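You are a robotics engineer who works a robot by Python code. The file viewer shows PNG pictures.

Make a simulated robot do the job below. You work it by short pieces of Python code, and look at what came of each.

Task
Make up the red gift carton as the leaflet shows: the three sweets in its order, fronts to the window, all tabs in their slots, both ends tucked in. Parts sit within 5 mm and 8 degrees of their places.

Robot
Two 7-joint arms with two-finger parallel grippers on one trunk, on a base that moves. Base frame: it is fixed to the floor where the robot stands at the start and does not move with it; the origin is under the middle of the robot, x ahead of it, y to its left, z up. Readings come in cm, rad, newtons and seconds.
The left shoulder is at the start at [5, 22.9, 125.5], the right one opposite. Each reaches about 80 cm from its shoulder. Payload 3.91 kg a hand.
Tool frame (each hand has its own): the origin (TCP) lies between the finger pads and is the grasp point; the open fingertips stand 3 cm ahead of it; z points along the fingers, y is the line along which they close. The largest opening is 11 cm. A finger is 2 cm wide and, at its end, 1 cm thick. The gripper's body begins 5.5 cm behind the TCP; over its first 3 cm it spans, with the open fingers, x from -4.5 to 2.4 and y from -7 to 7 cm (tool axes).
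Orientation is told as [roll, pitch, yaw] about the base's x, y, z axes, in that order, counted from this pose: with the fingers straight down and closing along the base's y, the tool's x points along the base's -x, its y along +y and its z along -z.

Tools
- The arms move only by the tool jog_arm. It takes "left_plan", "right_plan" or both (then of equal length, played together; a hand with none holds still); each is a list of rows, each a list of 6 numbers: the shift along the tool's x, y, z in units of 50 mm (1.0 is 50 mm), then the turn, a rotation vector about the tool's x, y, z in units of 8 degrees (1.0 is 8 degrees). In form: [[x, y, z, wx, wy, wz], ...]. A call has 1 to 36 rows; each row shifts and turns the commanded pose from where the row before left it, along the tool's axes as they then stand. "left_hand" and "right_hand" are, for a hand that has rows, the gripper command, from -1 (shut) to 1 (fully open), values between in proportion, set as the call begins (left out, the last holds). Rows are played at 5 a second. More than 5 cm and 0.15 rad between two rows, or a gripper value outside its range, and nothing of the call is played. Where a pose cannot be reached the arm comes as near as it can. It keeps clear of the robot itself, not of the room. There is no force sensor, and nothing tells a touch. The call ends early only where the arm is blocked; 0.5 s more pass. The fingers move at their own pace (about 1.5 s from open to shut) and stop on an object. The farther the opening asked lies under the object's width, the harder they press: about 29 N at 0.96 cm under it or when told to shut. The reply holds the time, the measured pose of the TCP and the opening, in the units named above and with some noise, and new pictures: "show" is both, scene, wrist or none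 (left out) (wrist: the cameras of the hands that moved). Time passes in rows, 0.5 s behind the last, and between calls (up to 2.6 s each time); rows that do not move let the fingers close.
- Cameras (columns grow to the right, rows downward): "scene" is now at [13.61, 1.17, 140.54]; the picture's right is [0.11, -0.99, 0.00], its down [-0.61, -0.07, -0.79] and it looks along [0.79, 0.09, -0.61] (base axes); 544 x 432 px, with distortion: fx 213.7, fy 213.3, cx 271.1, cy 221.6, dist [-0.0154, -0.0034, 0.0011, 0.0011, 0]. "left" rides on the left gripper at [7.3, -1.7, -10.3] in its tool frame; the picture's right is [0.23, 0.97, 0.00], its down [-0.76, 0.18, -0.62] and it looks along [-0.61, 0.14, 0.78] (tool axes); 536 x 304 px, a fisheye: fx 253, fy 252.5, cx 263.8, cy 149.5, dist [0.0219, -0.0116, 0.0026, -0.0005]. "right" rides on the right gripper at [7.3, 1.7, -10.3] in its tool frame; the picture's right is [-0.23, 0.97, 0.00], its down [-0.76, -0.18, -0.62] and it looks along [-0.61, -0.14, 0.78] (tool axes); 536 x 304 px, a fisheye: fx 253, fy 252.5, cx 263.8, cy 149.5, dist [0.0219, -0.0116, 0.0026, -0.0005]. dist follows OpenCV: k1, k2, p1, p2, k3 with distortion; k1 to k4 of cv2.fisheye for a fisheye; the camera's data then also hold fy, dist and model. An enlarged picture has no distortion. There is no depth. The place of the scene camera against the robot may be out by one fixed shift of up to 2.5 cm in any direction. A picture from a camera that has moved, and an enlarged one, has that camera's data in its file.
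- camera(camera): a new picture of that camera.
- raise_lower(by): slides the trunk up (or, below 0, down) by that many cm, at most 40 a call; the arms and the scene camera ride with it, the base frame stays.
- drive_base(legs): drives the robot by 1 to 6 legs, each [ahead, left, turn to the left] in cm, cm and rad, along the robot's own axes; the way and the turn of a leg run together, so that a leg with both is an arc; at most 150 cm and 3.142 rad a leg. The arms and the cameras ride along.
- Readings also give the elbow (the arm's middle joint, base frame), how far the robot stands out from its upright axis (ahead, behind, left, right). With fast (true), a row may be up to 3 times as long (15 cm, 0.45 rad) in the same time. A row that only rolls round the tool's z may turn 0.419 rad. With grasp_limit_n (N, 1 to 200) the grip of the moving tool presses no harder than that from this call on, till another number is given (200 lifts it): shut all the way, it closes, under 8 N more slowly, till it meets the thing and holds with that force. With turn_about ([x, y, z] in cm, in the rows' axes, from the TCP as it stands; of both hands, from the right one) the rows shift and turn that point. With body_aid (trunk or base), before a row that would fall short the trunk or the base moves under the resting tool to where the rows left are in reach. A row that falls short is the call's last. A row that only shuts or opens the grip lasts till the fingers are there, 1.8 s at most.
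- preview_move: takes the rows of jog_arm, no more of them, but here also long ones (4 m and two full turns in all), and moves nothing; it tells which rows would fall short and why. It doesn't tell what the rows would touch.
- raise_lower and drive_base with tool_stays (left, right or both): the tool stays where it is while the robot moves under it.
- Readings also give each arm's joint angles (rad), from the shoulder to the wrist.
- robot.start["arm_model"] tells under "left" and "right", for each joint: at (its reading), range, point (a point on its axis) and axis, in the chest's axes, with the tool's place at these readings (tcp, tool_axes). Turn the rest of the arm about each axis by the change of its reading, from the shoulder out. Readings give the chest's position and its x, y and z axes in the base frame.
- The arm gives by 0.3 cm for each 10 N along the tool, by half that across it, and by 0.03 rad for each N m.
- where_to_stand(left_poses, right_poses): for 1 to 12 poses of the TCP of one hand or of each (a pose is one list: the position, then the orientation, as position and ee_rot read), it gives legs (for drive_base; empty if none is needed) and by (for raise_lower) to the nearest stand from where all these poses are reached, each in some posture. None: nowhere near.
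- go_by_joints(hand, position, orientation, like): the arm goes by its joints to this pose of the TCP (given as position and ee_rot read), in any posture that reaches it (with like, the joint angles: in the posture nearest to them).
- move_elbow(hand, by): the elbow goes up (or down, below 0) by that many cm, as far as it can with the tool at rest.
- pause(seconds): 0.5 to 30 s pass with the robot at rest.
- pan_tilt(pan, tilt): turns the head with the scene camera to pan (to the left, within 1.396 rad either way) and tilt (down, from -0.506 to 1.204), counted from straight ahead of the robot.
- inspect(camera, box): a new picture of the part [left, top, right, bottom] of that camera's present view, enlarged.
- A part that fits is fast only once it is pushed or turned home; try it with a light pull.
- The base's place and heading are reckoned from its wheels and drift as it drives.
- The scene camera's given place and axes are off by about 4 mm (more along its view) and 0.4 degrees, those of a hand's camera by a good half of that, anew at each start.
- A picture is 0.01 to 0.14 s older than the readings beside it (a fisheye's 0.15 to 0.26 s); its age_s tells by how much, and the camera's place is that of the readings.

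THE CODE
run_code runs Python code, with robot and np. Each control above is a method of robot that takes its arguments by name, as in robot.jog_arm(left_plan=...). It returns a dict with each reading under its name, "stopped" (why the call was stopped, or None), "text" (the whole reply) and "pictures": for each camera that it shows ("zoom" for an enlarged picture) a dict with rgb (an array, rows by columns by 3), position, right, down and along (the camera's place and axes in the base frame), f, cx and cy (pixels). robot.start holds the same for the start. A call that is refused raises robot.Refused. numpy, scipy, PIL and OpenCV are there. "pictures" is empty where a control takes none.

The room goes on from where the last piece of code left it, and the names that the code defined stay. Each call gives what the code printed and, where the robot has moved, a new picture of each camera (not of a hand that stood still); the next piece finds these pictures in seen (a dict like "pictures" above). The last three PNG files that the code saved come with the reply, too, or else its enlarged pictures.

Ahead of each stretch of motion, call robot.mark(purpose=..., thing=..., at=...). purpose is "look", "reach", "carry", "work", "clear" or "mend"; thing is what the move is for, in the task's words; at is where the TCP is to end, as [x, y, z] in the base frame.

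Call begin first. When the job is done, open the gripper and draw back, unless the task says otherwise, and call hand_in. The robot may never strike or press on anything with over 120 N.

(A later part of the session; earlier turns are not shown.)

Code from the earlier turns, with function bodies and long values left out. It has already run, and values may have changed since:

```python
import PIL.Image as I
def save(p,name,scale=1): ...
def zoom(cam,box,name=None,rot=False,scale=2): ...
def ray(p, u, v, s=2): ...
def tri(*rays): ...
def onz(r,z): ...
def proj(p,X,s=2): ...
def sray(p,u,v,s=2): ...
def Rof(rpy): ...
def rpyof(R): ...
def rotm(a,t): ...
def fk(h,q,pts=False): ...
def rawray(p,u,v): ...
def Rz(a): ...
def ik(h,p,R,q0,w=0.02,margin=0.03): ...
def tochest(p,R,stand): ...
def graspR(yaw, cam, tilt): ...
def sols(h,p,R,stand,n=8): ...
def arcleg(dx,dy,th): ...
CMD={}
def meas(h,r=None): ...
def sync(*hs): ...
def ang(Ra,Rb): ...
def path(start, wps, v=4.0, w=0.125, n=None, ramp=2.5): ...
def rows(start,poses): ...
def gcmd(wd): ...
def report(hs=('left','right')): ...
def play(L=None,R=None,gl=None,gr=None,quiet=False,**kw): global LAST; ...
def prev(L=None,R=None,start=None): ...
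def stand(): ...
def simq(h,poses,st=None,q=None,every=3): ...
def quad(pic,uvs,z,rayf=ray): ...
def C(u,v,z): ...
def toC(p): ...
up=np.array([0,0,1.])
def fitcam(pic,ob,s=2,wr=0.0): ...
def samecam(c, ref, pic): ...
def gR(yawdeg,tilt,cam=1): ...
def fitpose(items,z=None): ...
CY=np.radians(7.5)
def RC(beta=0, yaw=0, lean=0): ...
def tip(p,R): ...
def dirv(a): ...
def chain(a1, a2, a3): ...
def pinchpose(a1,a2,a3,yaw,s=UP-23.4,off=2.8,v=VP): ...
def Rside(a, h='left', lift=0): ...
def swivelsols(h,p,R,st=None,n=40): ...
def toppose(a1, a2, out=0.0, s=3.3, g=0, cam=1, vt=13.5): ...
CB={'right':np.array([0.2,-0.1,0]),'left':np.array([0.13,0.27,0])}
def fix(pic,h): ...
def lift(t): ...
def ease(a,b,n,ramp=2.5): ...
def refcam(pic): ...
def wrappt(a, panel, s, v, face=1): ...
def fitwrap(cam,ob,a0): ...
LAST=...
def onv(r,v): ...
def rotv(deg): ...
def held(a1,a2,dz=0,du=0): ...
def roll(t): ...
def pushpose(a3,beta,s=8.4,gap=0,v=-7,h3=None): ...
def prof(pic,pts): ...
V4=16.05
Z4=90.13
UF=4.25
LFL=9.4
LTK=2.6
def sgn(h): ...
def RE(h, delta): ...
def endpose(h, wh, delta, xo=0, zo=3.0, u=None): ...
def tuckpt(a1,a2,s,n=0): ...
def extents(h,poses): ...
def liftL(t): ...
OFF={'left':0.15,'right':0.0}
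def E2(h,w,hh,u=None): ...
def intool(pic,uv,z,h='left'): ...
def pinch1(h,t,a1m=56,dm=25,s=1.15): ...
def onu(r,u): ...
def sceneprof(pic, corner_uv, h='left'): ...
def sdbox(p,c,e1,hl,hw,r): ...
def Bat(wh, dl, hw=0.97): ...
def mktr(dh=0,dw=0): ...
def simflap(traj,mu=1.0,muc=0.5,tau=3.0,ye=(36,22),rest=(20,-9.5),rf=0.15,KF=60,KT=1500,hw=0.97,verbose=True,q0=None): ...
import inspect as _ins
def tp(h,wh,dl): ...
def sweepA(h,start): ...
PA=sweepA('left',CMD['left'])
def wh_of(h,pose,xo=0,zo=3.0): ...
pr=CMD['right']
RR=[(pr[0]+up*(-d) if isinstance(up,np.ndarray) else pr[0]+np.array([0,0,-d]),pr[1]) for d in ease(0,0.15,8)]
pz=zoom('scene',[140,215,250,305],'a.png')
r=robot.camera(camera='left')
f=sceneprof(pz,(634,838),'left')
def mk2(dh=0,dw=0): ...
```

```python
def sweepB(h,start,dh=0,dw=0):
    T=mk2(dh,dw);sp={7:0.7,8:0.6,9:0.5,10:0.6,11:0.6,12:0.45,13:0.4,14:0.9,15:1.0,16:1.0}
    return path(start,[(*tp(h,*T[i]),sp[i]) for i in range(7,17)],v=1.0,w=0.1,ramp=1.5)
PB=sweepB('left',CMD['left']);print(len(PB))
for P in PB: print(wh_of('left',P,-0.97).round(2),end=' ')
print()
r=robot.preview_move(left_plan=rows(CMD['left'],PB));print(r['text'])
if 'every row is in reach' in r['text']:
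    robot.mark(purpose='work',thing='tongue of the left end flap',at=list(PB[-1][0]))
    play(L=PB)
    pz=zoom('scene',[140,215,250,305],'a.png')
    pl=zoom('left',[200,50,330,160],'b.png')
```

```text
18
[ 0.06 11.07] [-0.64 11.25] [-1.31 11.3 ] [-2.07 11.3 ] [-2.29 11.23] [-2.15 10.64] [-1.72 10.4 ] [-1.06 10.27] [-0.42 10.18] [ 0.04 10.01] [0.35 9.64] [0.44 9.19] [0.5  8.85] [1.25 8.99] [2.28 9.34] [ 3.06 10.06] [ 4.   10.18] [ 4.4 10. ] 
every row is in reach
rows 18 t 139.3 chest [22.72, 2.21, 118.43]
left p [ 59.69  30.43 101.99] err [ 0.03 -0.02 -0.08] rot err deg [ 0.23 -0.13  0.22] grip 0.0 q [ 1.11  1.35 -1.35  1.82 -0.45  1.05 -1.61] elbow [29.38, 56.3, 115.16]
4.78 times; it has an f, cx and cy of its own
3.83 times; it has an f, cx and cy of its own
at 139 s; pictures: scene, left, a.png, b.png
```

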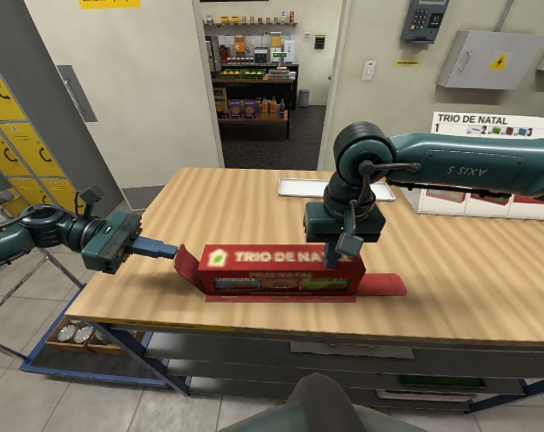

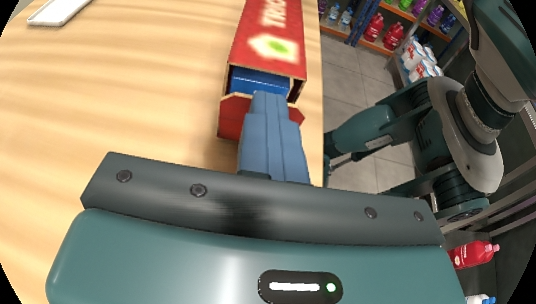

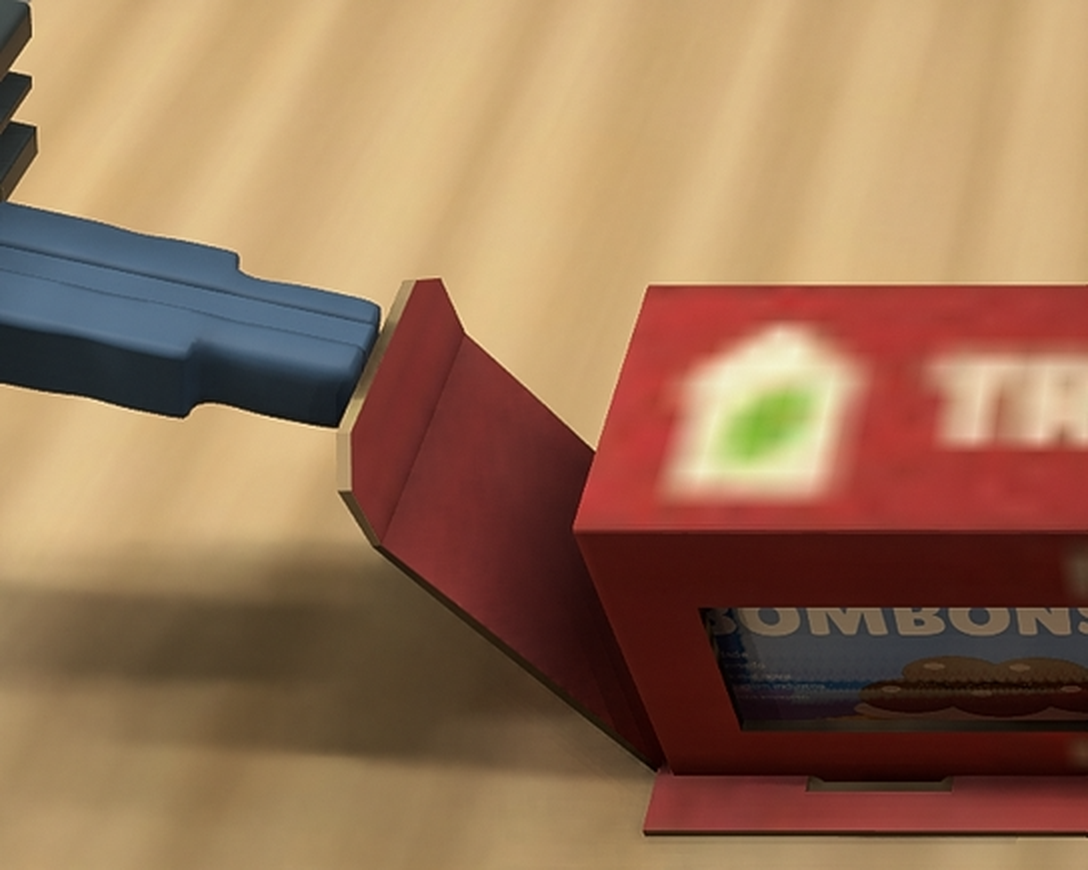

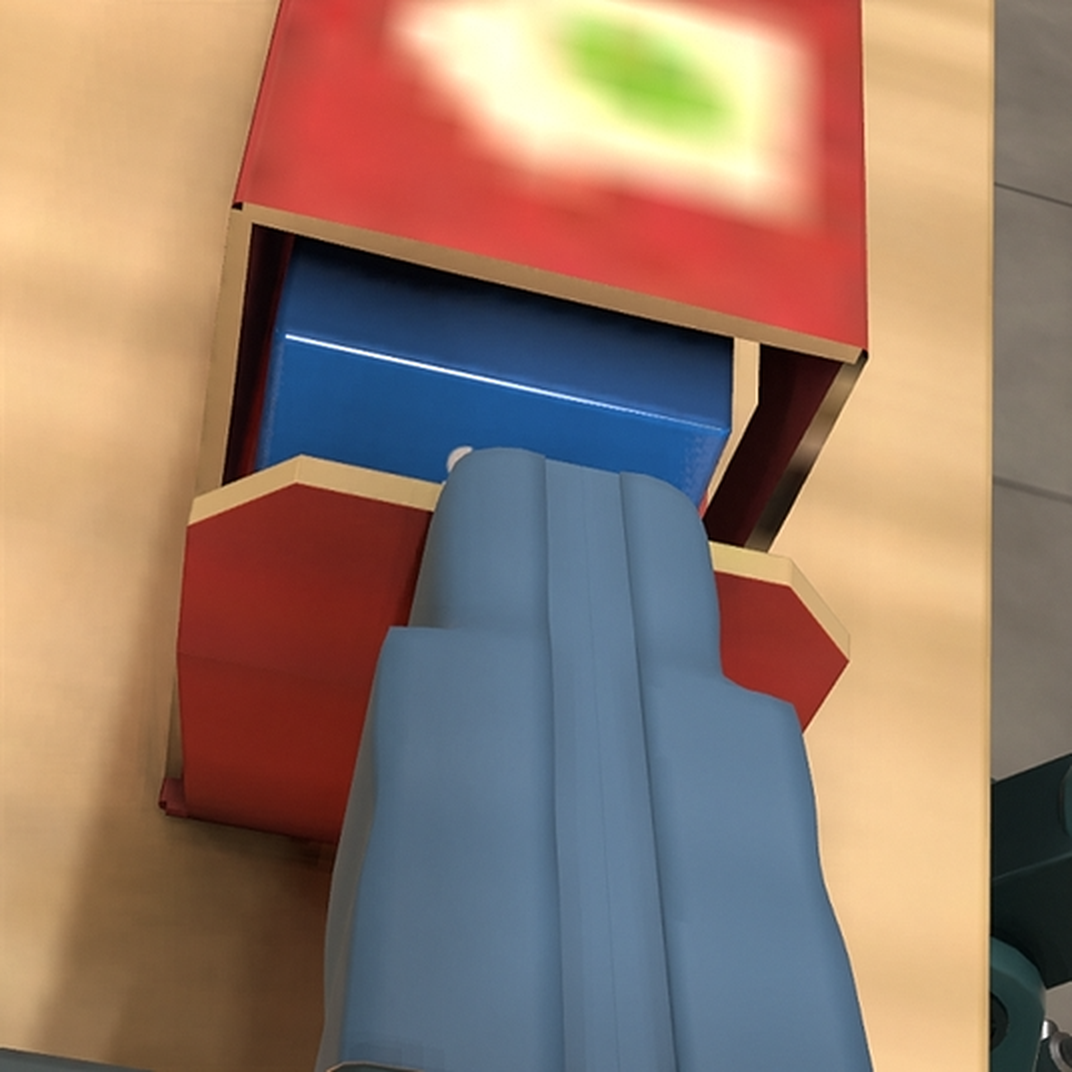

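```python
f=sceneprof(pz,(644,830),'left')
pts={}
for nm,uv,u in [('crease outer',(373,546),1.5),('crease inner',(383,541),1.5),('chamfer start outer',(339,491),1.5),('chamfer start inner',(352,491),1.5),('tip front outer',(337,431),2.25),('tip front inner',(351,431),2.25),('tip back outer',(403,282),6.25),('tip back inner',(415,280),6.25),('crease back inner',(465,335),7.0),('top corner front',(575,530),1.2),('top corner back',(649,286),7.35),('hinge',(659,770),1.5)]:
    print(nm,f(uv,u).round(2))
c=refcam(pz);print('left corner',onz(ray(c,644,830),0))
pzr=zoom('scene',[310,225,420,315],'c.png')
pzm=zoom('scene',[195,240,370,315],'d.png')
print(LAST['text'])
```

```text
crease outer [4.01 8.55]
crease inner [3.76 8.72]
chamfer start outer [ 4.14 10.33]
chamfer start inner [ 3.9  10.33]
tip front outer [ 4.17 11.22]
tip front inner [ 3.9  11.22]
tip back outer [ 4.19 11.11]
tip back inner [ 3.93 11.16]
crease back inner [3.78 8.59]
top corner front [-0.28  9.46]
top corner back [-0.4   9.76]
hinge [0.02 0.03]
left corner [ 0.05 15.76  0.  ]
4.78 times; it has an f, cx and cy of its own
3.09 times; it has an f, cx and cy of its own
clock: 139.3
left_position: [59.69, 30.43, 101.99]
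left_ee_rot: [-0.008, 1.218, 1.698]
left_grip_width: 0.0
left_joint angles: [1.11, 1.351, -1.354, 1.82, -0.449, 1.049, -1.607]
left_elbow: [29.38, 56.3, 115.16]
right_position: [61.93, -1.97, 103.05]
right_ee_rot: [-0.001, -0.006, 0.131]
right_grip_width: 0.0
right_joint angles: [1.686, 0.583, -1.578, 2.004, -1.466, 1.583, -1.726]
right_elbow: [58.85, -32.02, 121.53]
left joints allow a turn about the tool's z of: [1.396, -4.712]
trunk travel left (down, up): [-40.5, 9.8]
robot x, y, heading: [22.9, 2.22, 0.132]
stands out: [45.6, 29.5, 58.8, 44.0]
chest position: [22.72, 2.21, 118.43]
chest axes: [[0.9922, 0.1243, 0.0009], [-0.1243, 0.9922, 0.0005], [-0.0009, -0.0006, 1.0]]
head pan, tilt: [0.0, 0.721]
at 139 s; pictures: c.png, d.png
```

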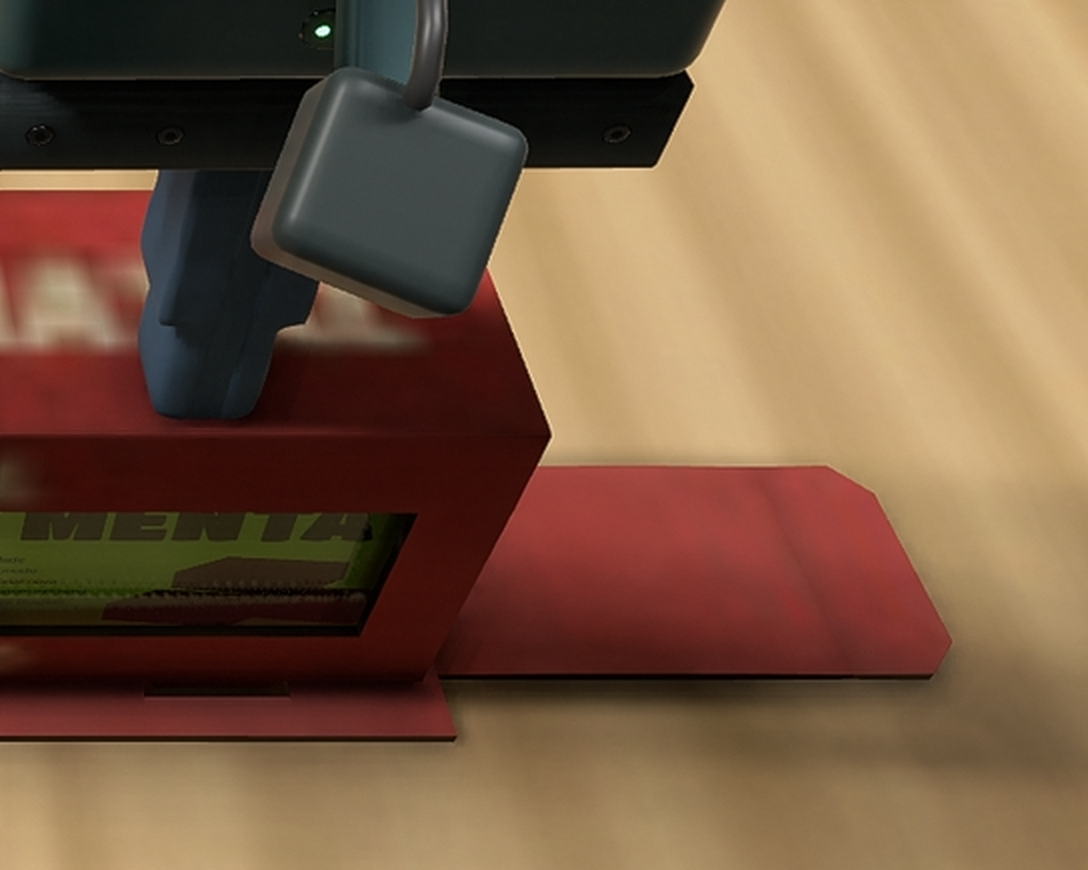

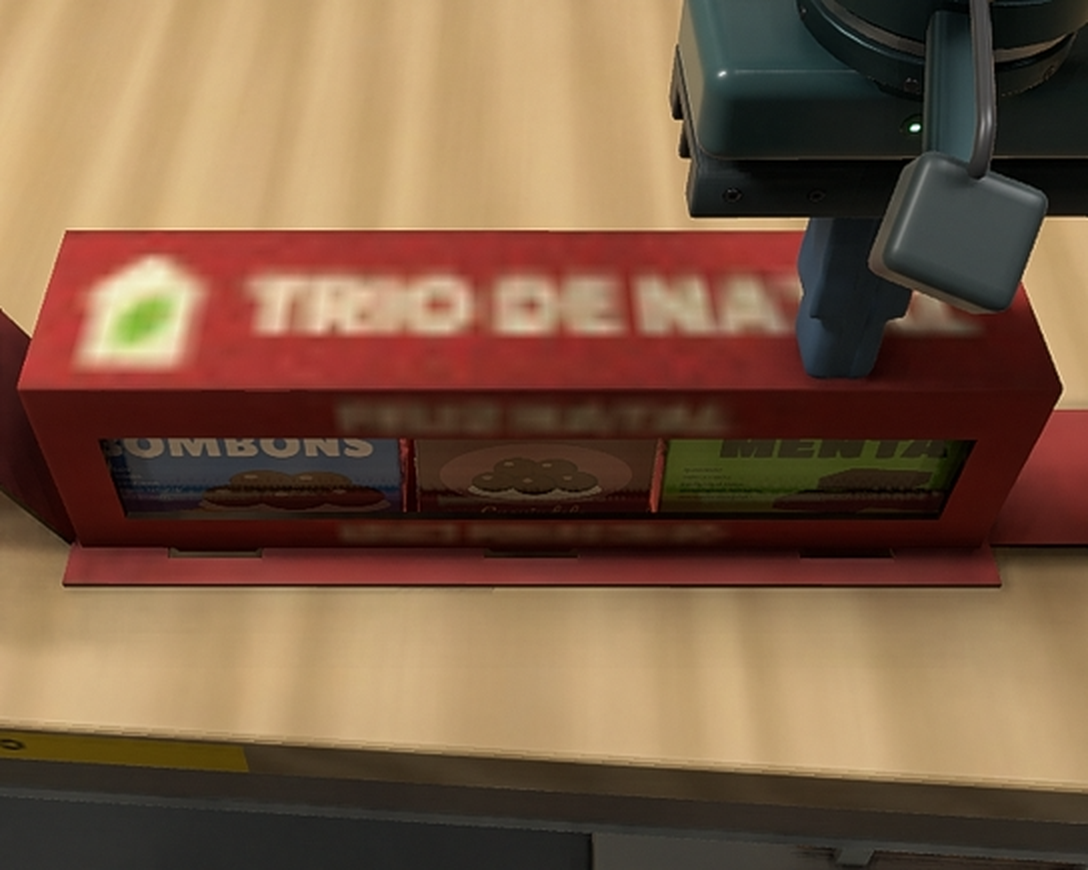

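```python
p1=zoom('scene',[198,272,268,310],'a.png')
p2=zoom('scene',[245,272,315,310],'b.png')
p3=zoom('scene',[296,272,366,310],'c.png')
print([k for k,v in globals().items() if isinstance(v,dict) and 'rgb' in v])
```

```text
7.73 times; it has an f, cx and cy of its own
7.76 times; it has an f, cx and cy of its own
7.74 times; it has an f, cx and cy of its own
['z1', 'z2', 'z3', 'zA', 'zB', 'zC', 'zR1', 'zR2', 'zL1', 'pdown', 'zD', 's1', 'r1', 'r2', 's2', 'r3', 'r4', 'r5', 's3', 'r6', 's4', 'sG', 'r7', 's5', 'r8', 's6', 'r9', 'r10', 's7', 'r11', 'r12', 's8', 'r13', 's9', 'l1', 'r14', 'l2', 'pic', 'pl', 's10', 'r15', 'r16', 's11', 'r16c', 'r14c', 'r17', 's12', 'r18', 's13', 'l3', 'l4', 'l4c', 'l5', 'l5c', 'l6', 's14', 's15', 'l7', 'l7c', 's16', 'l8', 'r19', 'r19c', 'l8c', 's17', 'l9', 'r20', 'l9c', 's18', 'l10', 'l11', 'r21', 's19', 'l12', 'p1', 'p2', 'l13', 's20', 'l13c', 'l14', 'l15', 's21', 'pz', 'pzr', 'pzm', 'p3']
at 139 s; pictures: a.png, b.png, c.png
```

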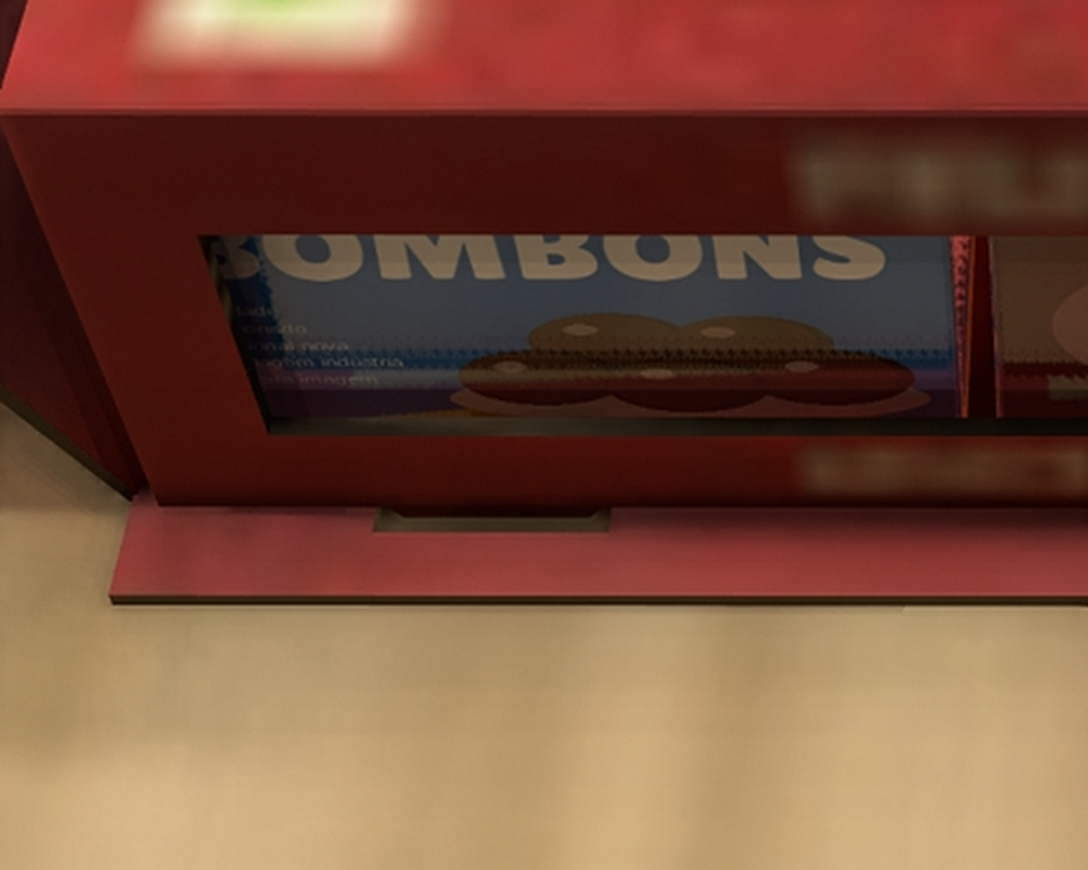

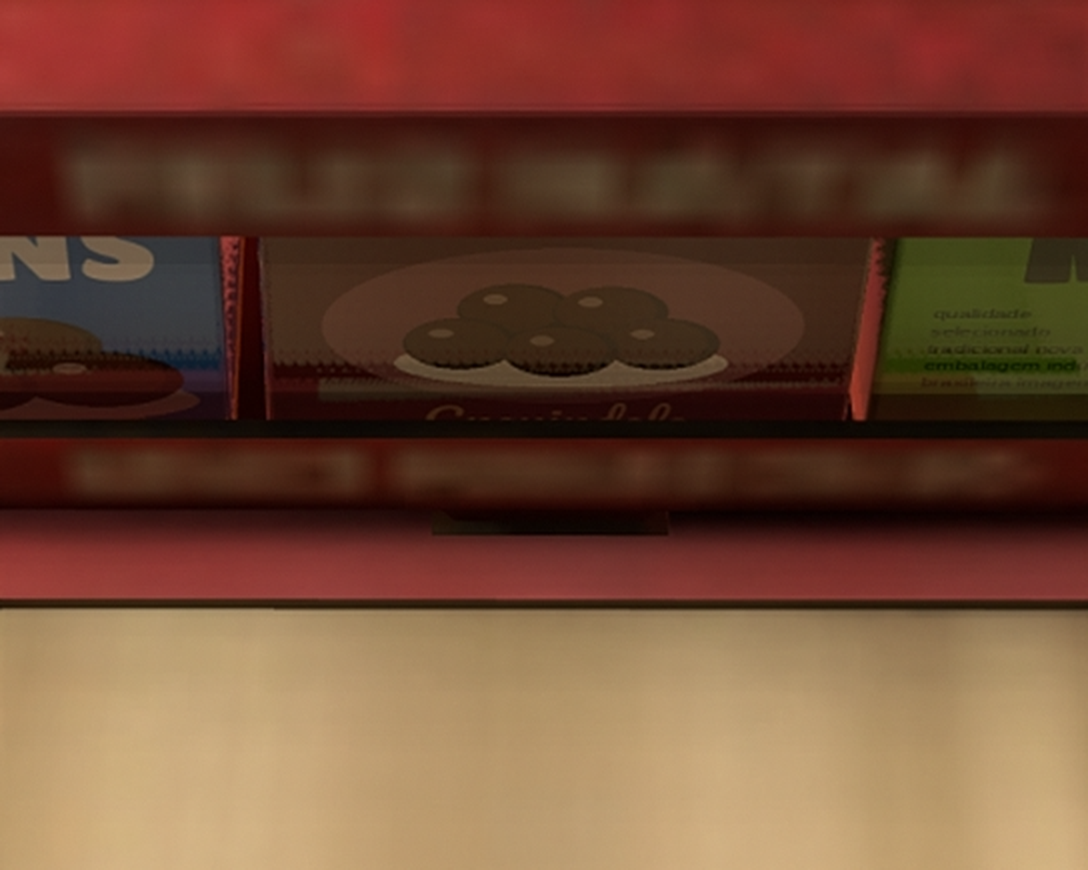

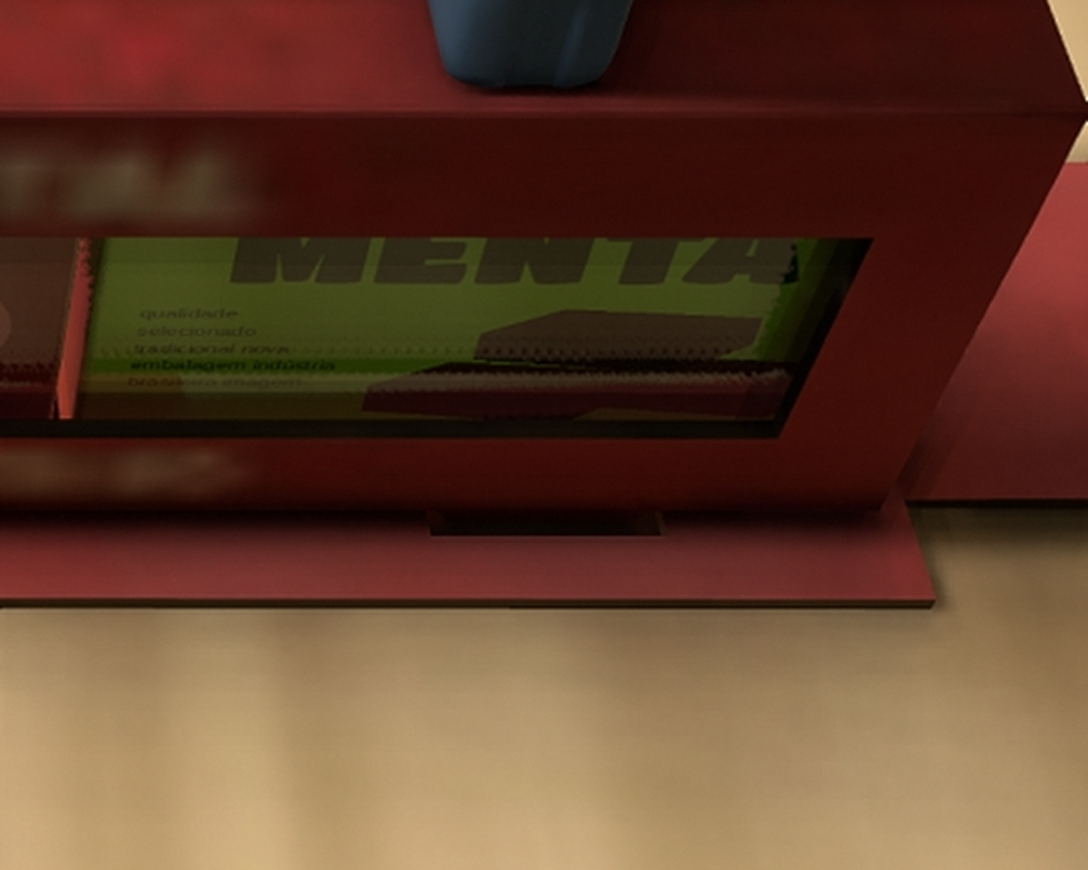

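```python
for mu,muc,KF in ((1.0,1.0,60),(1.0,1.0,25),(1.5,1.0,25),(1.0,0.7,25),(0.6,1.0,25)):
    print(mu,muc,KF);o=simflap(mk2(0,0.0),mu=mu,muc=muc,KF=KF,verbose=7)
```

```text
1.0 1.0 60
7 a [ 90. 119.] tip [-1.3  11.67] rest [56.  7.] F 6.0 ['B2', 'Ku2']
8 a [ 89. 128.] tip [-1.51 11.45] rest [56. 22.] F 10.5 ['t2F', 'Ku2']
9 a [ 84. 151.] tip [-1.33 10.6 ] rest [56. 45.] F 7.2 ['t2F']
10 a [ 78. 154.] tip [-0.42 10.35] rest [56. 54.] F 1.6 ['t2F']
11 a [ 72. 152.] tip [ 0.68 10.15] rest [56. 58.] F 1.5 ['t2F']
12 a [ 67. 160.] tip [1.19 9.54] rest [56. 71.] F 1.8 ['t2F']
13 a [ 65. 173.] tip [1.32 8.89] rest [56. 85.] F 1.8 ['t2F']
14 a [ 58. 148.] tip [2.78 9.33] rest [56. 85.] F 1.1 ['t2F']
15 a [ 56. 141.] tip [3.18 9.44] rest [56. 85.] F 0.9 []
16 a [ 56. 141.] tip [3.2  9.43] rest [56. 85.] F 0 []
1.0 1.0 25
7 a [ 90. 118.] tip [-1.27 11.7 ] rest [56.  6.] F 3.4 ['t2F', 'B2', 'Ku2']
8 a [ 90. 127.] tip [-1.49 11.47] rest [56. 22.] F 5.2 ['t2F', 'Ku2']
9 a [ 84. 150.] tip [-1.32 10.64] rest [56. 44.] F 3.5 ['t2F']
10 a [ 78. 153.] tip [-0.41 10.38] rest [56. 53.] F 1.5 ['t2F']
11 a [ 72. 151.] tip [ 0.69 10.18] rest [56. 57.] F 1.3 ['t2F']
12 a [ 67. 160.] tip [1.21 9.57] rest [56. 70.] F 1.4 ['t2F']
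13 a [ 65. 172.] tip [1.34 8.92] rest [56. 84.] F 1.4 ['t2F']
14 a [ 57. 145.] tip [2.96 9.38] rest [56. 84.] F 1.0 ['t2F']
15 a [ 56. 141.] tip [3.22 9.46] rest [56. 84.] F 0.2 []
16 a [ 56. 141.] tip [3.23 9.46] rest [56. 84.] F 0 []
1.5 1.0 25
7 a [ 90. 117.] tip [-1.26 11.71] rest [56.  5.] F 3.7 ['t2F', 'B2', 'Ku2']
8 a [ 89. 128.] tip [-1.5  11.46] rest [56. 22.] F 6.2 ['t2F', 'Ku2']
9 a [ 84. 151.] tip [-1.36 10.63] rest [56. 44.] F 3.8 ['t2F']
10 a [ 78. 153.] tip [-0.45 10.38] rest [56. 53.] F 1.4 ['t2F']
11 a [ 72. 151.] tip [ 0.65 10.18] rest [56. 58.] F 1.3 ['t2F']
12 a [ 67. 160.] tip [1.17 9.57] rest [56. 71.] F 1.4 ['t2F']
13 a [ 66. 172.] tip [1.3  8.91] rest [56. 85.] F 1.4 ['t2F']
14 a [ 57. 146.] tip [2.93 9.37] rest [56. 85.] F 1.0 ['t2F']
15 a [ 56. 141.] tip [3.21 9.45] rest [56. 85.] F 0.2 []
16 a [ 56. 141.] tip [3.21 9.45] rest [56. 85.] F 0 []
1.0 0.7 25
7 a [ 90. 118.] tip [-1.27 11.7 ] rest [56.  6.] F 3.4 ['t2F', 'B2', 'Ku2']
8 a [ 89. 128.] tip [-1.51 11.44] rest [56. 22.] F 5.2 ['t2F', 'Ku2']
9 a [ 84. 150.] tip [-1.32 10.64] rest [56. 44.] F 2.2 ['t2F']
10 a [ 78. 153.] tip [-0.41 10.38] rest [56. 53.] F 1.5 ['t2F']
11 a [ 72. 151.] tip [ 0.69 10.18] rest [56. 57.] F 1.3 ['t2F']
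12 a [ 67. 160.] tip [1.21 9.57] rest [56. 70.] F 1.4 ['t2F']
13 a [ 65. 172.] tip [1.34 8.92] rest [56. 84.] F 1.4 ['t2F']
14 a [ 57. 145.] tip [2.96 9.38] rest [56. 84.] F 1.0 ['t2F']
15 a [ 56. 141.] tip [3.22 9.46] rest [56. 84.] F 0.2 []
16 a [ 56. 141.] tip [3.23 9.46] rest [56. 84.] F 0 []
0.6 1.0 25
7 a [ 90. 118.] tip [-1.28 11.69] rest [56.  6.] F 3.2 ['t2F', 'B2', 'Ku2']
8 a [ 90. 126.] tip [-1.47 11.49] rest [56. 21.] F 4.2 ['t2F', 'Ku2']
9 a [ 84. 150.] tip [-1.27 10.65] rest [56. 44.] F 3.1 ['t2F']
10 a [ 78. 153.] tip [-0.36 10.39] rest [56. 53.] F 1.5 ['t2F']
11 a [ 71. 150.] tip [ 0.73 10.19] rest [56. 57.] F 1.3 ['t2F']
12 a [ 67. 159.] tip [1.25 9.58] rest [56. 70.] F 1.4 ['t2F']
13 a [ 65. 171.] tip [1.38 8.92] rest [56. 84.] F 1.4 ['t2F']
14 a [ 57. 145.] tip [2.98 9.38] rest [56. 84.] F 1.0 ['t2F']
15 a [ 56. 140.] tip [3.22 9.47] rest [56. 84.] F 0.2 []
16 a [ 56. 140.] tip [3.23 9.47] rest [56. 84.] F 0 []
at 139 s; pictures: none, as the robot has not moved
```

```python
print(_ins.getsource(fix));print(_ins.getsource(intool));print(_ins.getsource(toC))
plc=fix(pl,'left')
for nm,uv,z in [('top back up',(243,203),100.05),('top front up',(862,348),100.05),('top back low',(252,224),99.79),('top front low',(850,361),99.79),('blue back',(285,335),98.1),('blue front',(722,428),98.1),('card',(745,404),98.1),('card',(745,404),98.4),('base back corner',(160,803),90.26)]:
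    print(nm,toC(onz(ray(plc,*uv),z)).round(2))
# tongue tip corners: intersect with the fingers' end plane (tool z = 3)
for uv in [(298,483),(790,585)]:
    t=intool(pl,uv,3.0,'left');print('tip outer in tool',np.round(t,2), toC(meas('left')[0]+meas('left')[1]@np.array(t)).round(2))
print(toC(meas('left')[0]+meas('left')[1]@np.array([-0.97,0,3])),toC(meas('right')[0]))
```

```text
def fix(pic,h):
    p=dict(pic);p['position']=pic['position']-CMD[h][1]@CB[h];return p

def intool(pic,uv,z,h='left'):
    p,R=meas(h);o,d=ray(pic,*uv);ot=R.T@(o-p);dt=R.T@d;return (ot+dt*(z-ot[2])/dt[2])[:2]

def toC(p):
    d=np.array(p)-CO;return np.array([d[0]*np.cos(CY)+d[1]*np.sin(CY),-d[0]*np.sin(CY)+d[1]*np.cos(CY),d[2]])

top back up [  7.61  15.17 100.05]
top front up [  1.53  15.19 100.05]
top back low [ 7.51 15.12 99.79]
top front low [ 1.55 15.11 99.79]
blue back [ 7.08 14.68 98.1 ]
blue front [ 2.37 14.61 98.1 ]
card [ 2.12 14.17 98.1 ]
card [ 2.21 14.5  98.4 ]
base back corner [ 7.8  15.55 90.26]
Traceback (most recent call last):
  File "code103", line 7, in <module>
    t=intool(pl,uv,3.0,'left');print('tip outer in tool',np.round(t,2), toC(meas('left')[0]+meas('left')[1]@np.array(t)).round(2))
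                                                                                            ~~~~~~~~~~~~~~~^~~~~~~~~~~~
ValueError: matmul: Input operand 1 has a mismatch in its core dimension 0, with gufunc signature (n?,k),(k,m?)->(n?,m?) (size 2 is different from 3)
at 139 s; pictures: none, as the robot has not moved
```

```python
p_,R_=meas('left')
for uv in [(298,483),(790,585)]:
    t=intool(plc,uv,3.0,'left');print('tip outer in tool',np.round(t,2), toC(p_+R_@np.array([*t,3.0])).round(2))
print('B',toC(p_+R_@np.array([-0.97,0,3])),'right',toC(meas('right')[0]))
for uv in [(500,449),(660,474),(545,458),(620,471)]:
    print('finger top edge in tool',intool(plc,uv,2.9,'left').round(2))
print(CB,V4,Z4,UF,LFL,LTK)
```

```text
tip outer in tool [ 0.87 -2.28] [  6.57  20.05 101.77]
tip outer in tool [0.89 1.5 ] [  2.79  20.03 101.78]
B [  4.29  20.68 100.04] right [  2.27  -9.26 103.05]
finger top edge in tool [ 1.51 -0.9 ]
finger top edge in tool [1.59 0.27]
finger top edge in tool [ 1.52 -0.57]
finger top edge in tool [ 1.55 -0.02]
{'right': array([ 0.2, -0.1,  0. ]), 'left': array([0.18, 0.24, 0.  ])} 16.05 90.13 4.25 9.4 2.6
at 139 s; pictures: none, as the robot has not moved
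```

```python
from PIL import ImageDraw
def overlay(pic,pts,name,segs=()):
    im=I.fromarray(pic['rgb'].astype('uint8'));im=im.resize((im.width*2,im.height*2),I.LANCZOS);d=ImageDraw.Draw(im)
    for P in pts:
        u,v=proj(pic,P);d.ellipse([u-3,v-3,u+3,v+3],outline=(255,255,0))
    for a,b in segs: d.line([tuple(proj(pic,a)),tuple(proj(pic,b))],fill=(0,255,0))
    im.save(name)
def fingersegs(h,y=1.0):
    p_,R_=meas(h);W=lambda *a:p_+R_@np.array(a)
    return [(W(sx,sy*y,3),W(sx,sy*y,0)) for sx in (-1,1) for sy in (-1,1)]+[(W(sx,-y,3),W(sx,y,3)) for sx in (-1,1)]+[(W(-1,sy*y,3),W(1,sy*y,3)) for sy in (-1,1)]
pl=zoom('left',[200,50,330,160]);overlay(fix(pl,'left'),[],'a.png',fingersegs('left'))
pz=zoom('scene',[130,220,220,290]);overlay(pz,[],'b.png',fingersegs('left'))
print(pl['rgb'].shape,pl['f'],pl['cx'],pl['cy'],meas('left')[1].T@(np.array(pl['position'])-meas('left')[0]))
```

```text
3.83 times; it has an f, cx and cy of its own
5.95 times; it has an f, cx and cy of its own
(536, 536, 3) 969.6 262.7 453.0 [  7.7   -1.86 -10.08]
at 139 s; pictures: a.png, b.png
```

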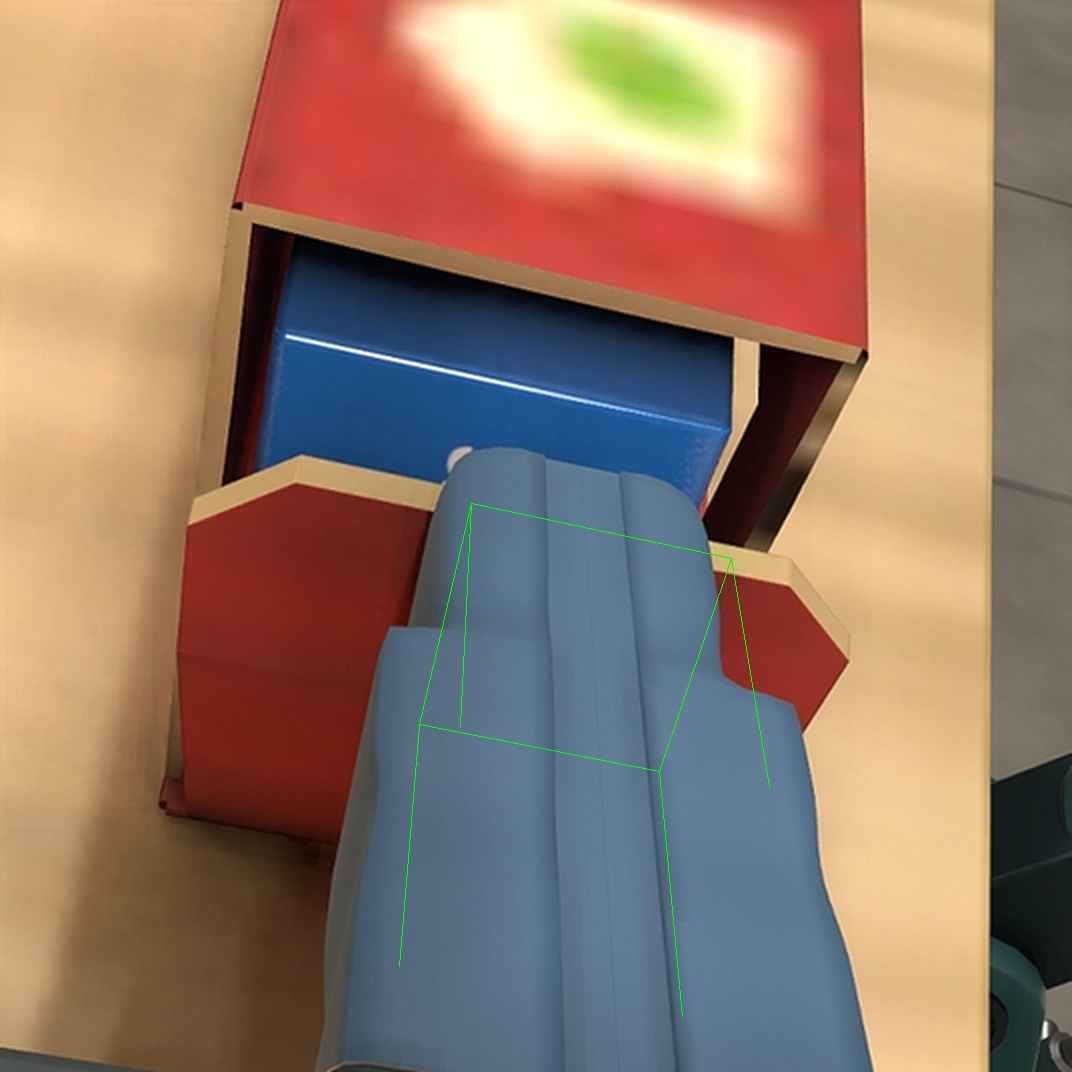

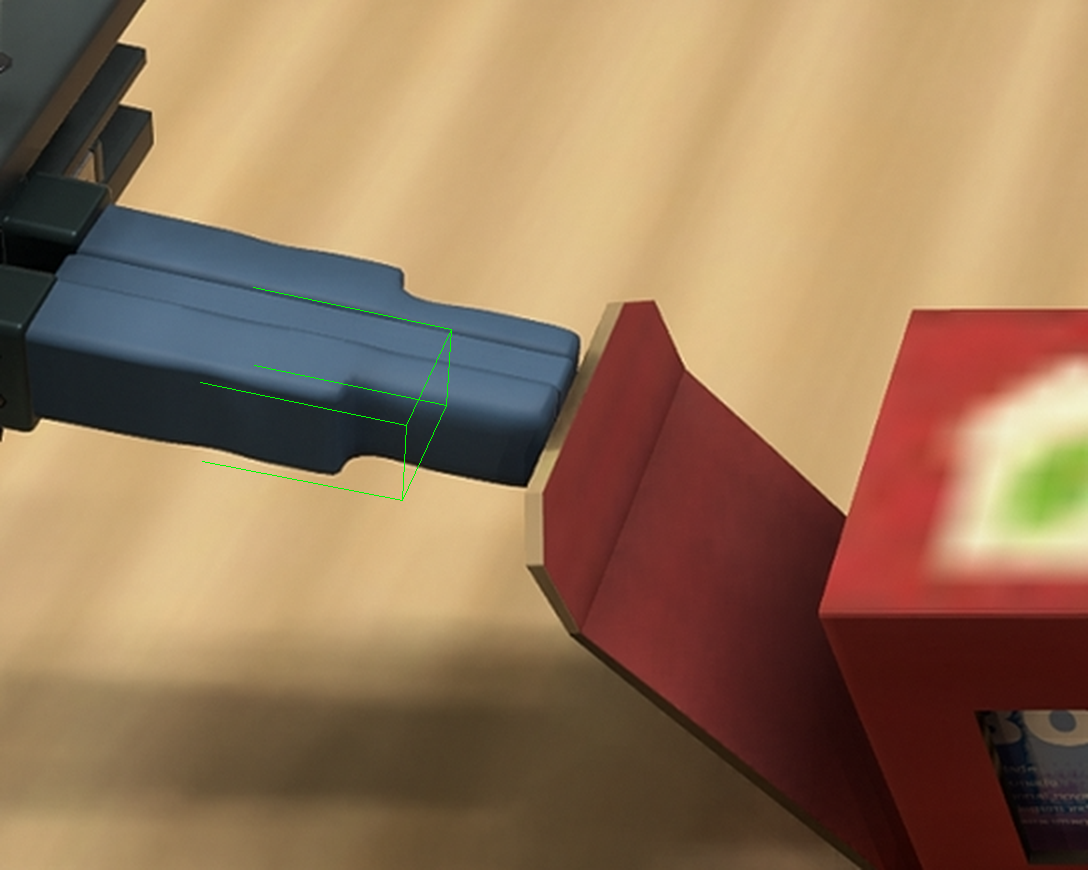

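```python
OFF['left']=0.0
print(wh_of('left',CMD['left'],-0.97))
def stick(a1,a2,dl,d=1.28):
    # fingertip centre for a tongue whose tip sits d from corner B on the end face; past flat, corner B bears on the tongue
    xs=np.array([-np.cos(np.radians(dl)),-np.sin(np.radians(dl))])
    if a2<=180+dl+1e-6 and dl<=0 and not stick.past: B=tuckpt(a1,a2,LTK,0.13)-d*xs
    else: B=tuckpt(a1,a2,LTK-d,0.13)
    return Bat(B,dl)
stick.past=False
def foldtraj(d=1.28):
    K1=[(66,87,-70),(65,89,-58),(63,95,-47),(61,108,-42),(60,123,-42),(60,138,-42)]
    K2=[(63,155,-43),(68,170,-46),(73,179,-50),(77,181,-54),(80,180,-58),(82,179,-60)]
    stick.past=False;T=[stick(*k,d) for k in K1];stick.past=True;T+=[stick(*k,d) for k in K2];stick.past=False
    return T
T=foldtraj()
for c,dl in T: print((c-0.97*np.array([-np.cos(np.radians(dl)),-np.sin(np.radians(dl))])).round(2),dl)
B0=wh_of('left',CMD['left'],-0.97)
def simfold(mu,e=(0,0),verbose=True,muc=1.0,rest=(56,20),ye=(36,22)):
    e=np.array(e);T=foldtraj()
    pre=[Bat((7.6,9.0),-70),Bat((6.5,9.3),-70),Bat(B0,-70)]
    post=[Bat((0.1,10.1),-62),Bat((1.9,10.1),-72),Bat((2.0,8.7),-78),Bat((0.3,8.7),-78),Bat((2.5,8.9),-78)]
    tr=[(c+e,dl) for c,dl in pre+T[1:]+post]
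    return simflap(tr,mu=mu,muc=muc,rest=rest,ye=ye,verbose=verbose,rf=0.2)
o=simfold(1.0)
```

```text
[ 4.65 10.  ]
[4.53 9.97] -70
[ 4.83 10.03] -58
[ 5.04 10.04] -47
[4.83 9.88] -42
[4.34 9.54] -42
[3.81 9.12] -42
[3.13 9.05] -43
[2.24 9.07] -46
[1.43 9.14] -50
[0.79 9.27] -54
[0.31 9.39] -58
[-0.01  9.46] -60
1 a [56. 76.] tip [ 5.89 10.32] rest [56. 20.] F 0 []
2 a [63. 92.] tip [ 4.18 10.96] rest [56. 20.] F 1.5 ['t2F']
3 a [62. 95.] tip [ 4.17 10.9 ] rest [56. 20.] F 1.5 ['t2F']
4 a [61. 97.] tip [ 4.24 10.79] rest [56. 20.] F 1.8 ['t2F']
5 a [ 59. 109.] tip [ 3.96 10.54] rest [56. 27.] F 2.7 ['t2F']
6 a [ 58. 124.] tip [ 3.49 10.17] rest [56. 43.] F 2.5 ['t2F']
7 a [ 58. 139.] tip [2.96 9.72] rest [56. 59.] F 2.1 ['t2F', 'B2']
8 a [ 61. 152.] tip [2.2  9.48] rest [56. 68.] F 2.3 ['B2']
9 a [ 66. 164.] tip [1.27 9.32] rest [56. 76.] F 2.1 ['B2']
10 a [ 71. 172.] tip [0.45 9.26] rest [56. 79.] F 1.9 ['B2']
11 a [ 75. 174.] tip [-0.18  9.34] rest [56. 79.] F 1.9 ['B2']
12 a [ 78. 174.] tip [-0.66  9.46] rest [56. 79.] F 1.7 ['B2']
13 a [ 80. 174.] tip [-0.97  9.53] rest [56. 79.] F 1.5 ['t2T', 'B2']
14 a [ 80. 174.] tip [-0.97  9.53] rest [56. 79.] F 0.5 ['t2T']
15 a [ 80. 174.] tip [-0.97  9.53] rest [56. 79.] F 0 ['t2T']
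16 a [ 80. 174.] tip [-0.97  9.53] rest [56. 79.] F 0 ['t2T']
17 a [ 90. 177.] tip [-2.56  9.53] rest [56. 79.] F 2.8 ['t2T', 'c1F']
18 a [ 90. 177.] tip [-2.55  9.53] rest [56. 79.] F 0.5 ['t2T']
at 139 s; pictures: none, as the robot has not moved
```

```python
T=foldtraj();offs=[np.array([0.12,0.03])*k for k in (1,1,0.8,0.5,0.3,0,0,0)]
W=[(*tp('left',T[i][0]+offs[i]+np.array([0,-0.05*(i>=6)]),T[i][1]),0.45) for i in range(1,8)]
# speed limit refers to the fingertips, not the TCP
def tippath(h,start,keys,v=0.45,w=0.1,ramp=1.5):
    # keys: (fingertip centre (w,h), delta[, v]); path is laid for the fingertip and turned into TCP poses
    s0=(start[0]+start[1][:,2]*3,start[1]);wp=[]
    for k in keys:
        R=RE(h,k[1]);wp.append((E2(h,*k[0]),R,k[2] if len(k)>2 else v))
    return [(p-R[:,2]*3,R) for p,R in path(s0,wp,v=v,w=w,ramp=ramp)]
PC=tippath('left',CMD['left'],[(T[i][0]+offs[i]+np.array([0,-0.05*(i>=6)]),T[i][1]) for i in range(1,8)],v=0.45,w=0.1)
print(len(PC));print([tuple(wh_of('left',P,-0.97).round(2)) for P in PC])
r=robot.preview_move(left_plan=rows(CMD['left'],PC));print(r['text'])
if 'every row is in reach' in r['text']:
    robot.mark(purpose='work',thing='tongue of the left end flap',at=list(PC[-1][0]))
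    play(L=PC)
    pz=zoom('scene',[150,225,240,305],'a.png')
    pl=zoom('left',[200,50,330,160],'b.png')
```

```text
13
[(np.float64(4.7), np.float64(10.01)), (np.float64(4.84), np.float64(10.04)), (np.float64(4.96), np.float64(10.07)), (np.float64(5.07), np.float64(10.08)), (np.float64(5.13), np.float64(10.05)), (np.float64(4.8), np.float64(9.83)), (np.float64(4.44), np.float64(9.59)), (np.float64(4.1), np.float64(9.3)), (np.float64(3.73), np.float64(9.1)), (np.float64(3.29), np.float64(9.01)), (np.float64(2.85), np.float64(8.99)), (np.float64(2.39), np.float64(9.01)), (np.float64(2.24), np.float64(9.02))]
every row is in reach
rows 13 t 142.2 chest [22.57, 2.28, 118.62]
left p [ 60.12  27.01 101.98] err [ 0.02 -0.06  0.05] rot err deg [ 0.43 -0.23 -0.04] grip 0.0 q [ 1.33  1.26 -1.4   1.98 -1.    1.05 -1.04] elbow [32.17, 55.63, 116.24]
5.39 times; it has an f, cx and cy of its own
3.83 times; it has an f, cx and cy of its own
at 142 s; pictures: scene, left, a.png, b.png
```

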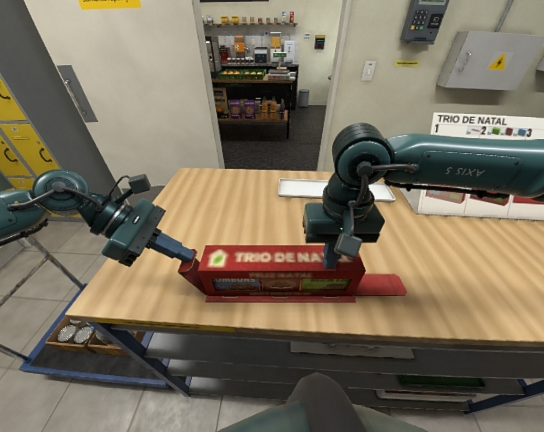

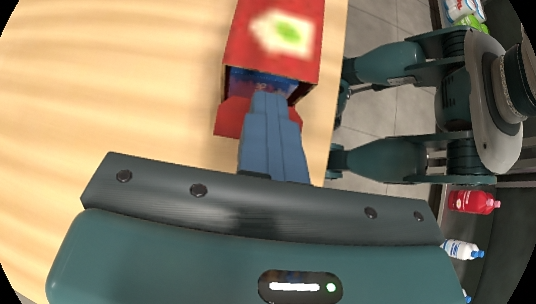

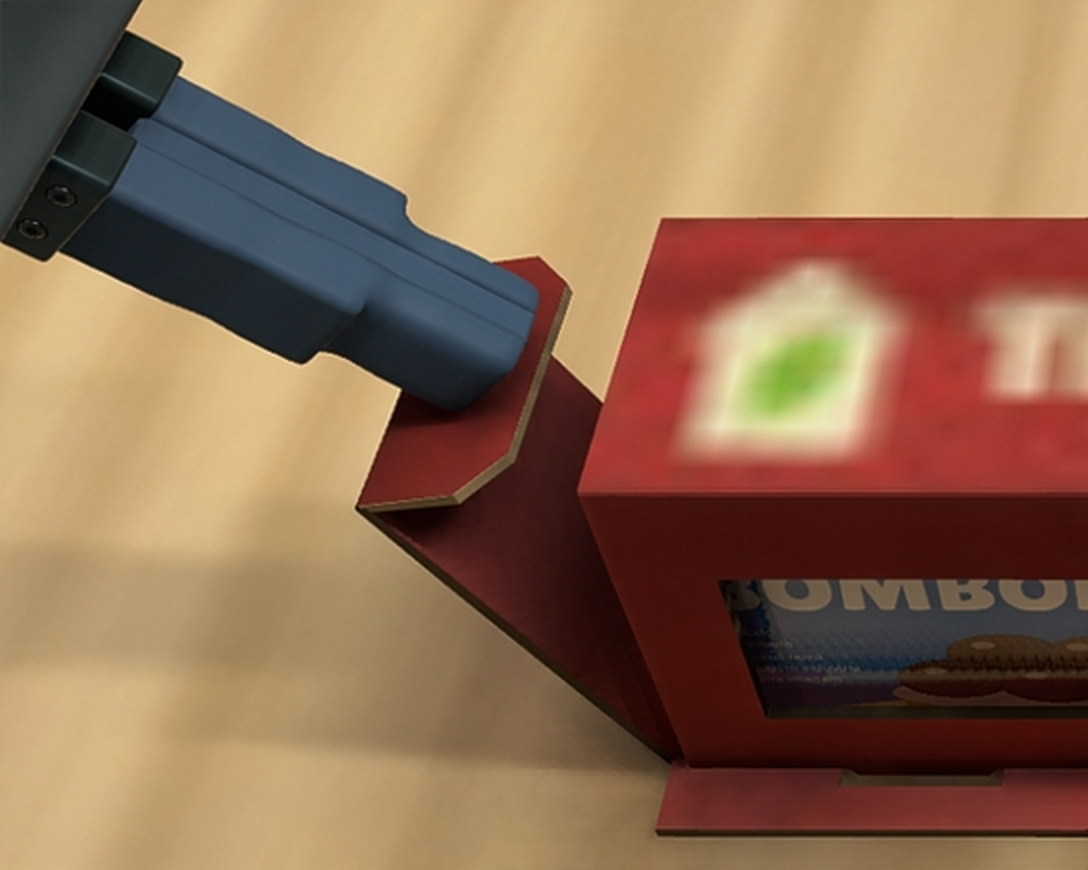

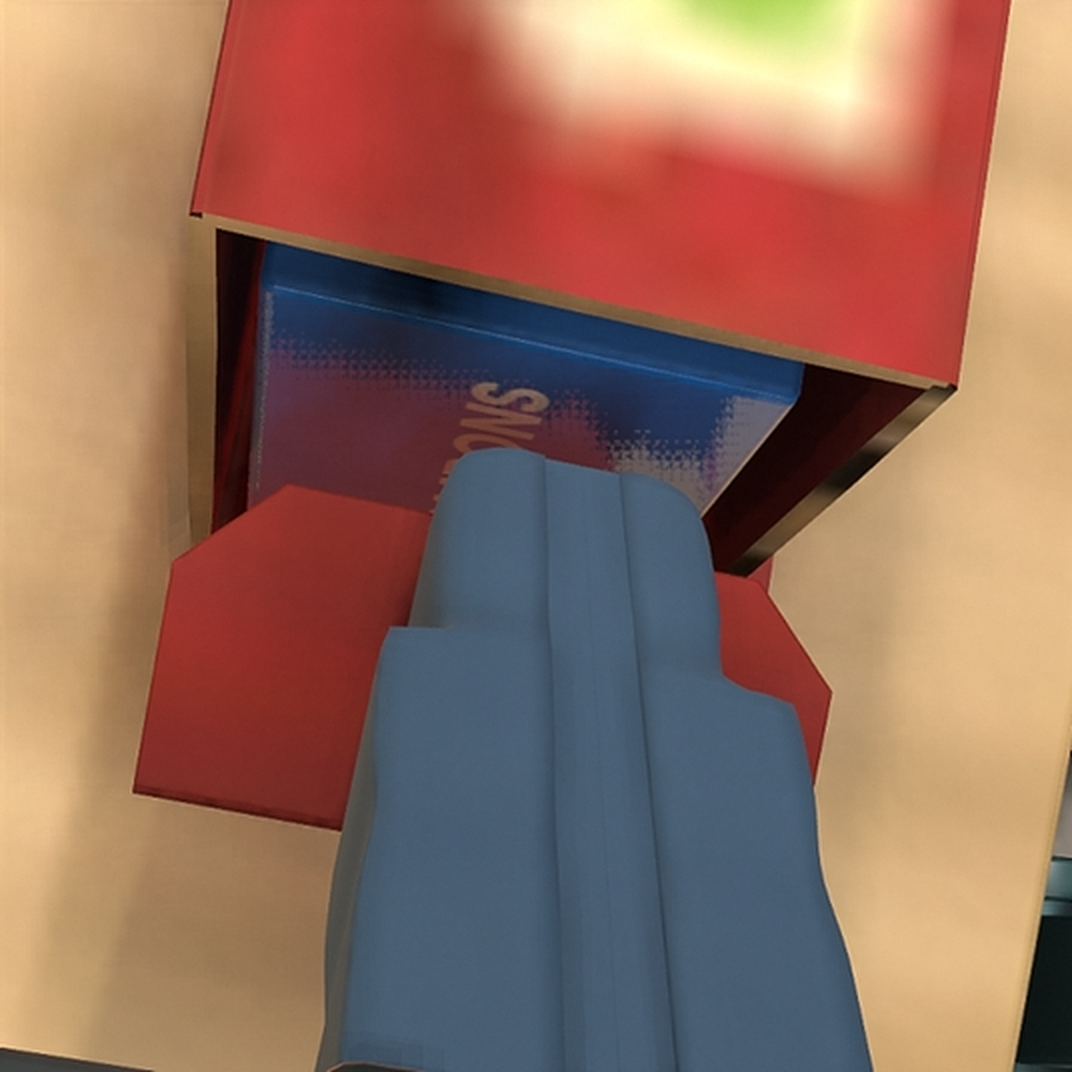

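```python
f=sceneprof(pz,(657,829),'left')
for nm,uv,u in [('crease upper',(356,507),1.5),('chamfer start upper',(453,496),1.5),('chamfer start lower',(459,504),1.5),('tip front upper',(509,456),2.25),('tip front lower',(514,462),2.25),('tip back upper',(566,286),6.25),('tip back lower',(572,292),6.25),('chamfer back upper',(538,256),7.0),('top corner front',(580,492),1.2),('top corner back',(662,219),7.35),('hinge',(673,763),1.5),('finger B front',(453,410),3.3)]:
    print(nm,f(uv,u).round(2))
print('corner',onz(ray(refcam(pz),657,829),0))
plc=fix(pl,'left')
# widths give the distances: top's end edge and tongue's chamfer starts
def bywidth(pic,uva,uvb,W):
    o,da=ray(pic,*uva);_,db=ray(pic,*uvb);U=Rz(CY)@np.array([1.,0,0])
    A=np.c_[da,-db];t=np.linalg.lstsq(A,W*U,rcond=None)[0];return toC(o+t[0]*da),toC(o+t[1]*db)
print('top',bywidth(plc,(192,212),(957,386),6.15));print('tongue',bywidth(plc,(173,562),(832,691),5.48));print('tip',bywidth(plc,(287,485),(763,581),3.98))
```

```text
crease upper [3.92 8.65]
chamfer start upper [2.13 8.96]
chamfer start lower [2.09 8.72]
tip front upper [1.32 9.1 ]
tip front lower [1.27 8.93]
tip back upper [1.34 9.06]
tip back lower [1.27 8.89]
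chamfer back upper [2.07 9.08]
top corner front [-0.29  9.47]
top corner back [-0.38  9.73]
hinge [ 0.05 -0.03]
finger B front [2.63 9.07]
corner [ 0.07 15.78  0.  ]
top (array([  7.57,  15.26, 100.23]), array([  1.42,  15.26, 100.23]))
tongue (array([ 7.28, 17.69, 99.25]), array([ 1.8 , 17.66, 99.26]))
tip (array([ 6.52, 16.9 , 99.3 ]), array([ 2.54, 16.87, 99.31]))
at 142 s; pictures: none, as the robot has not moved
```

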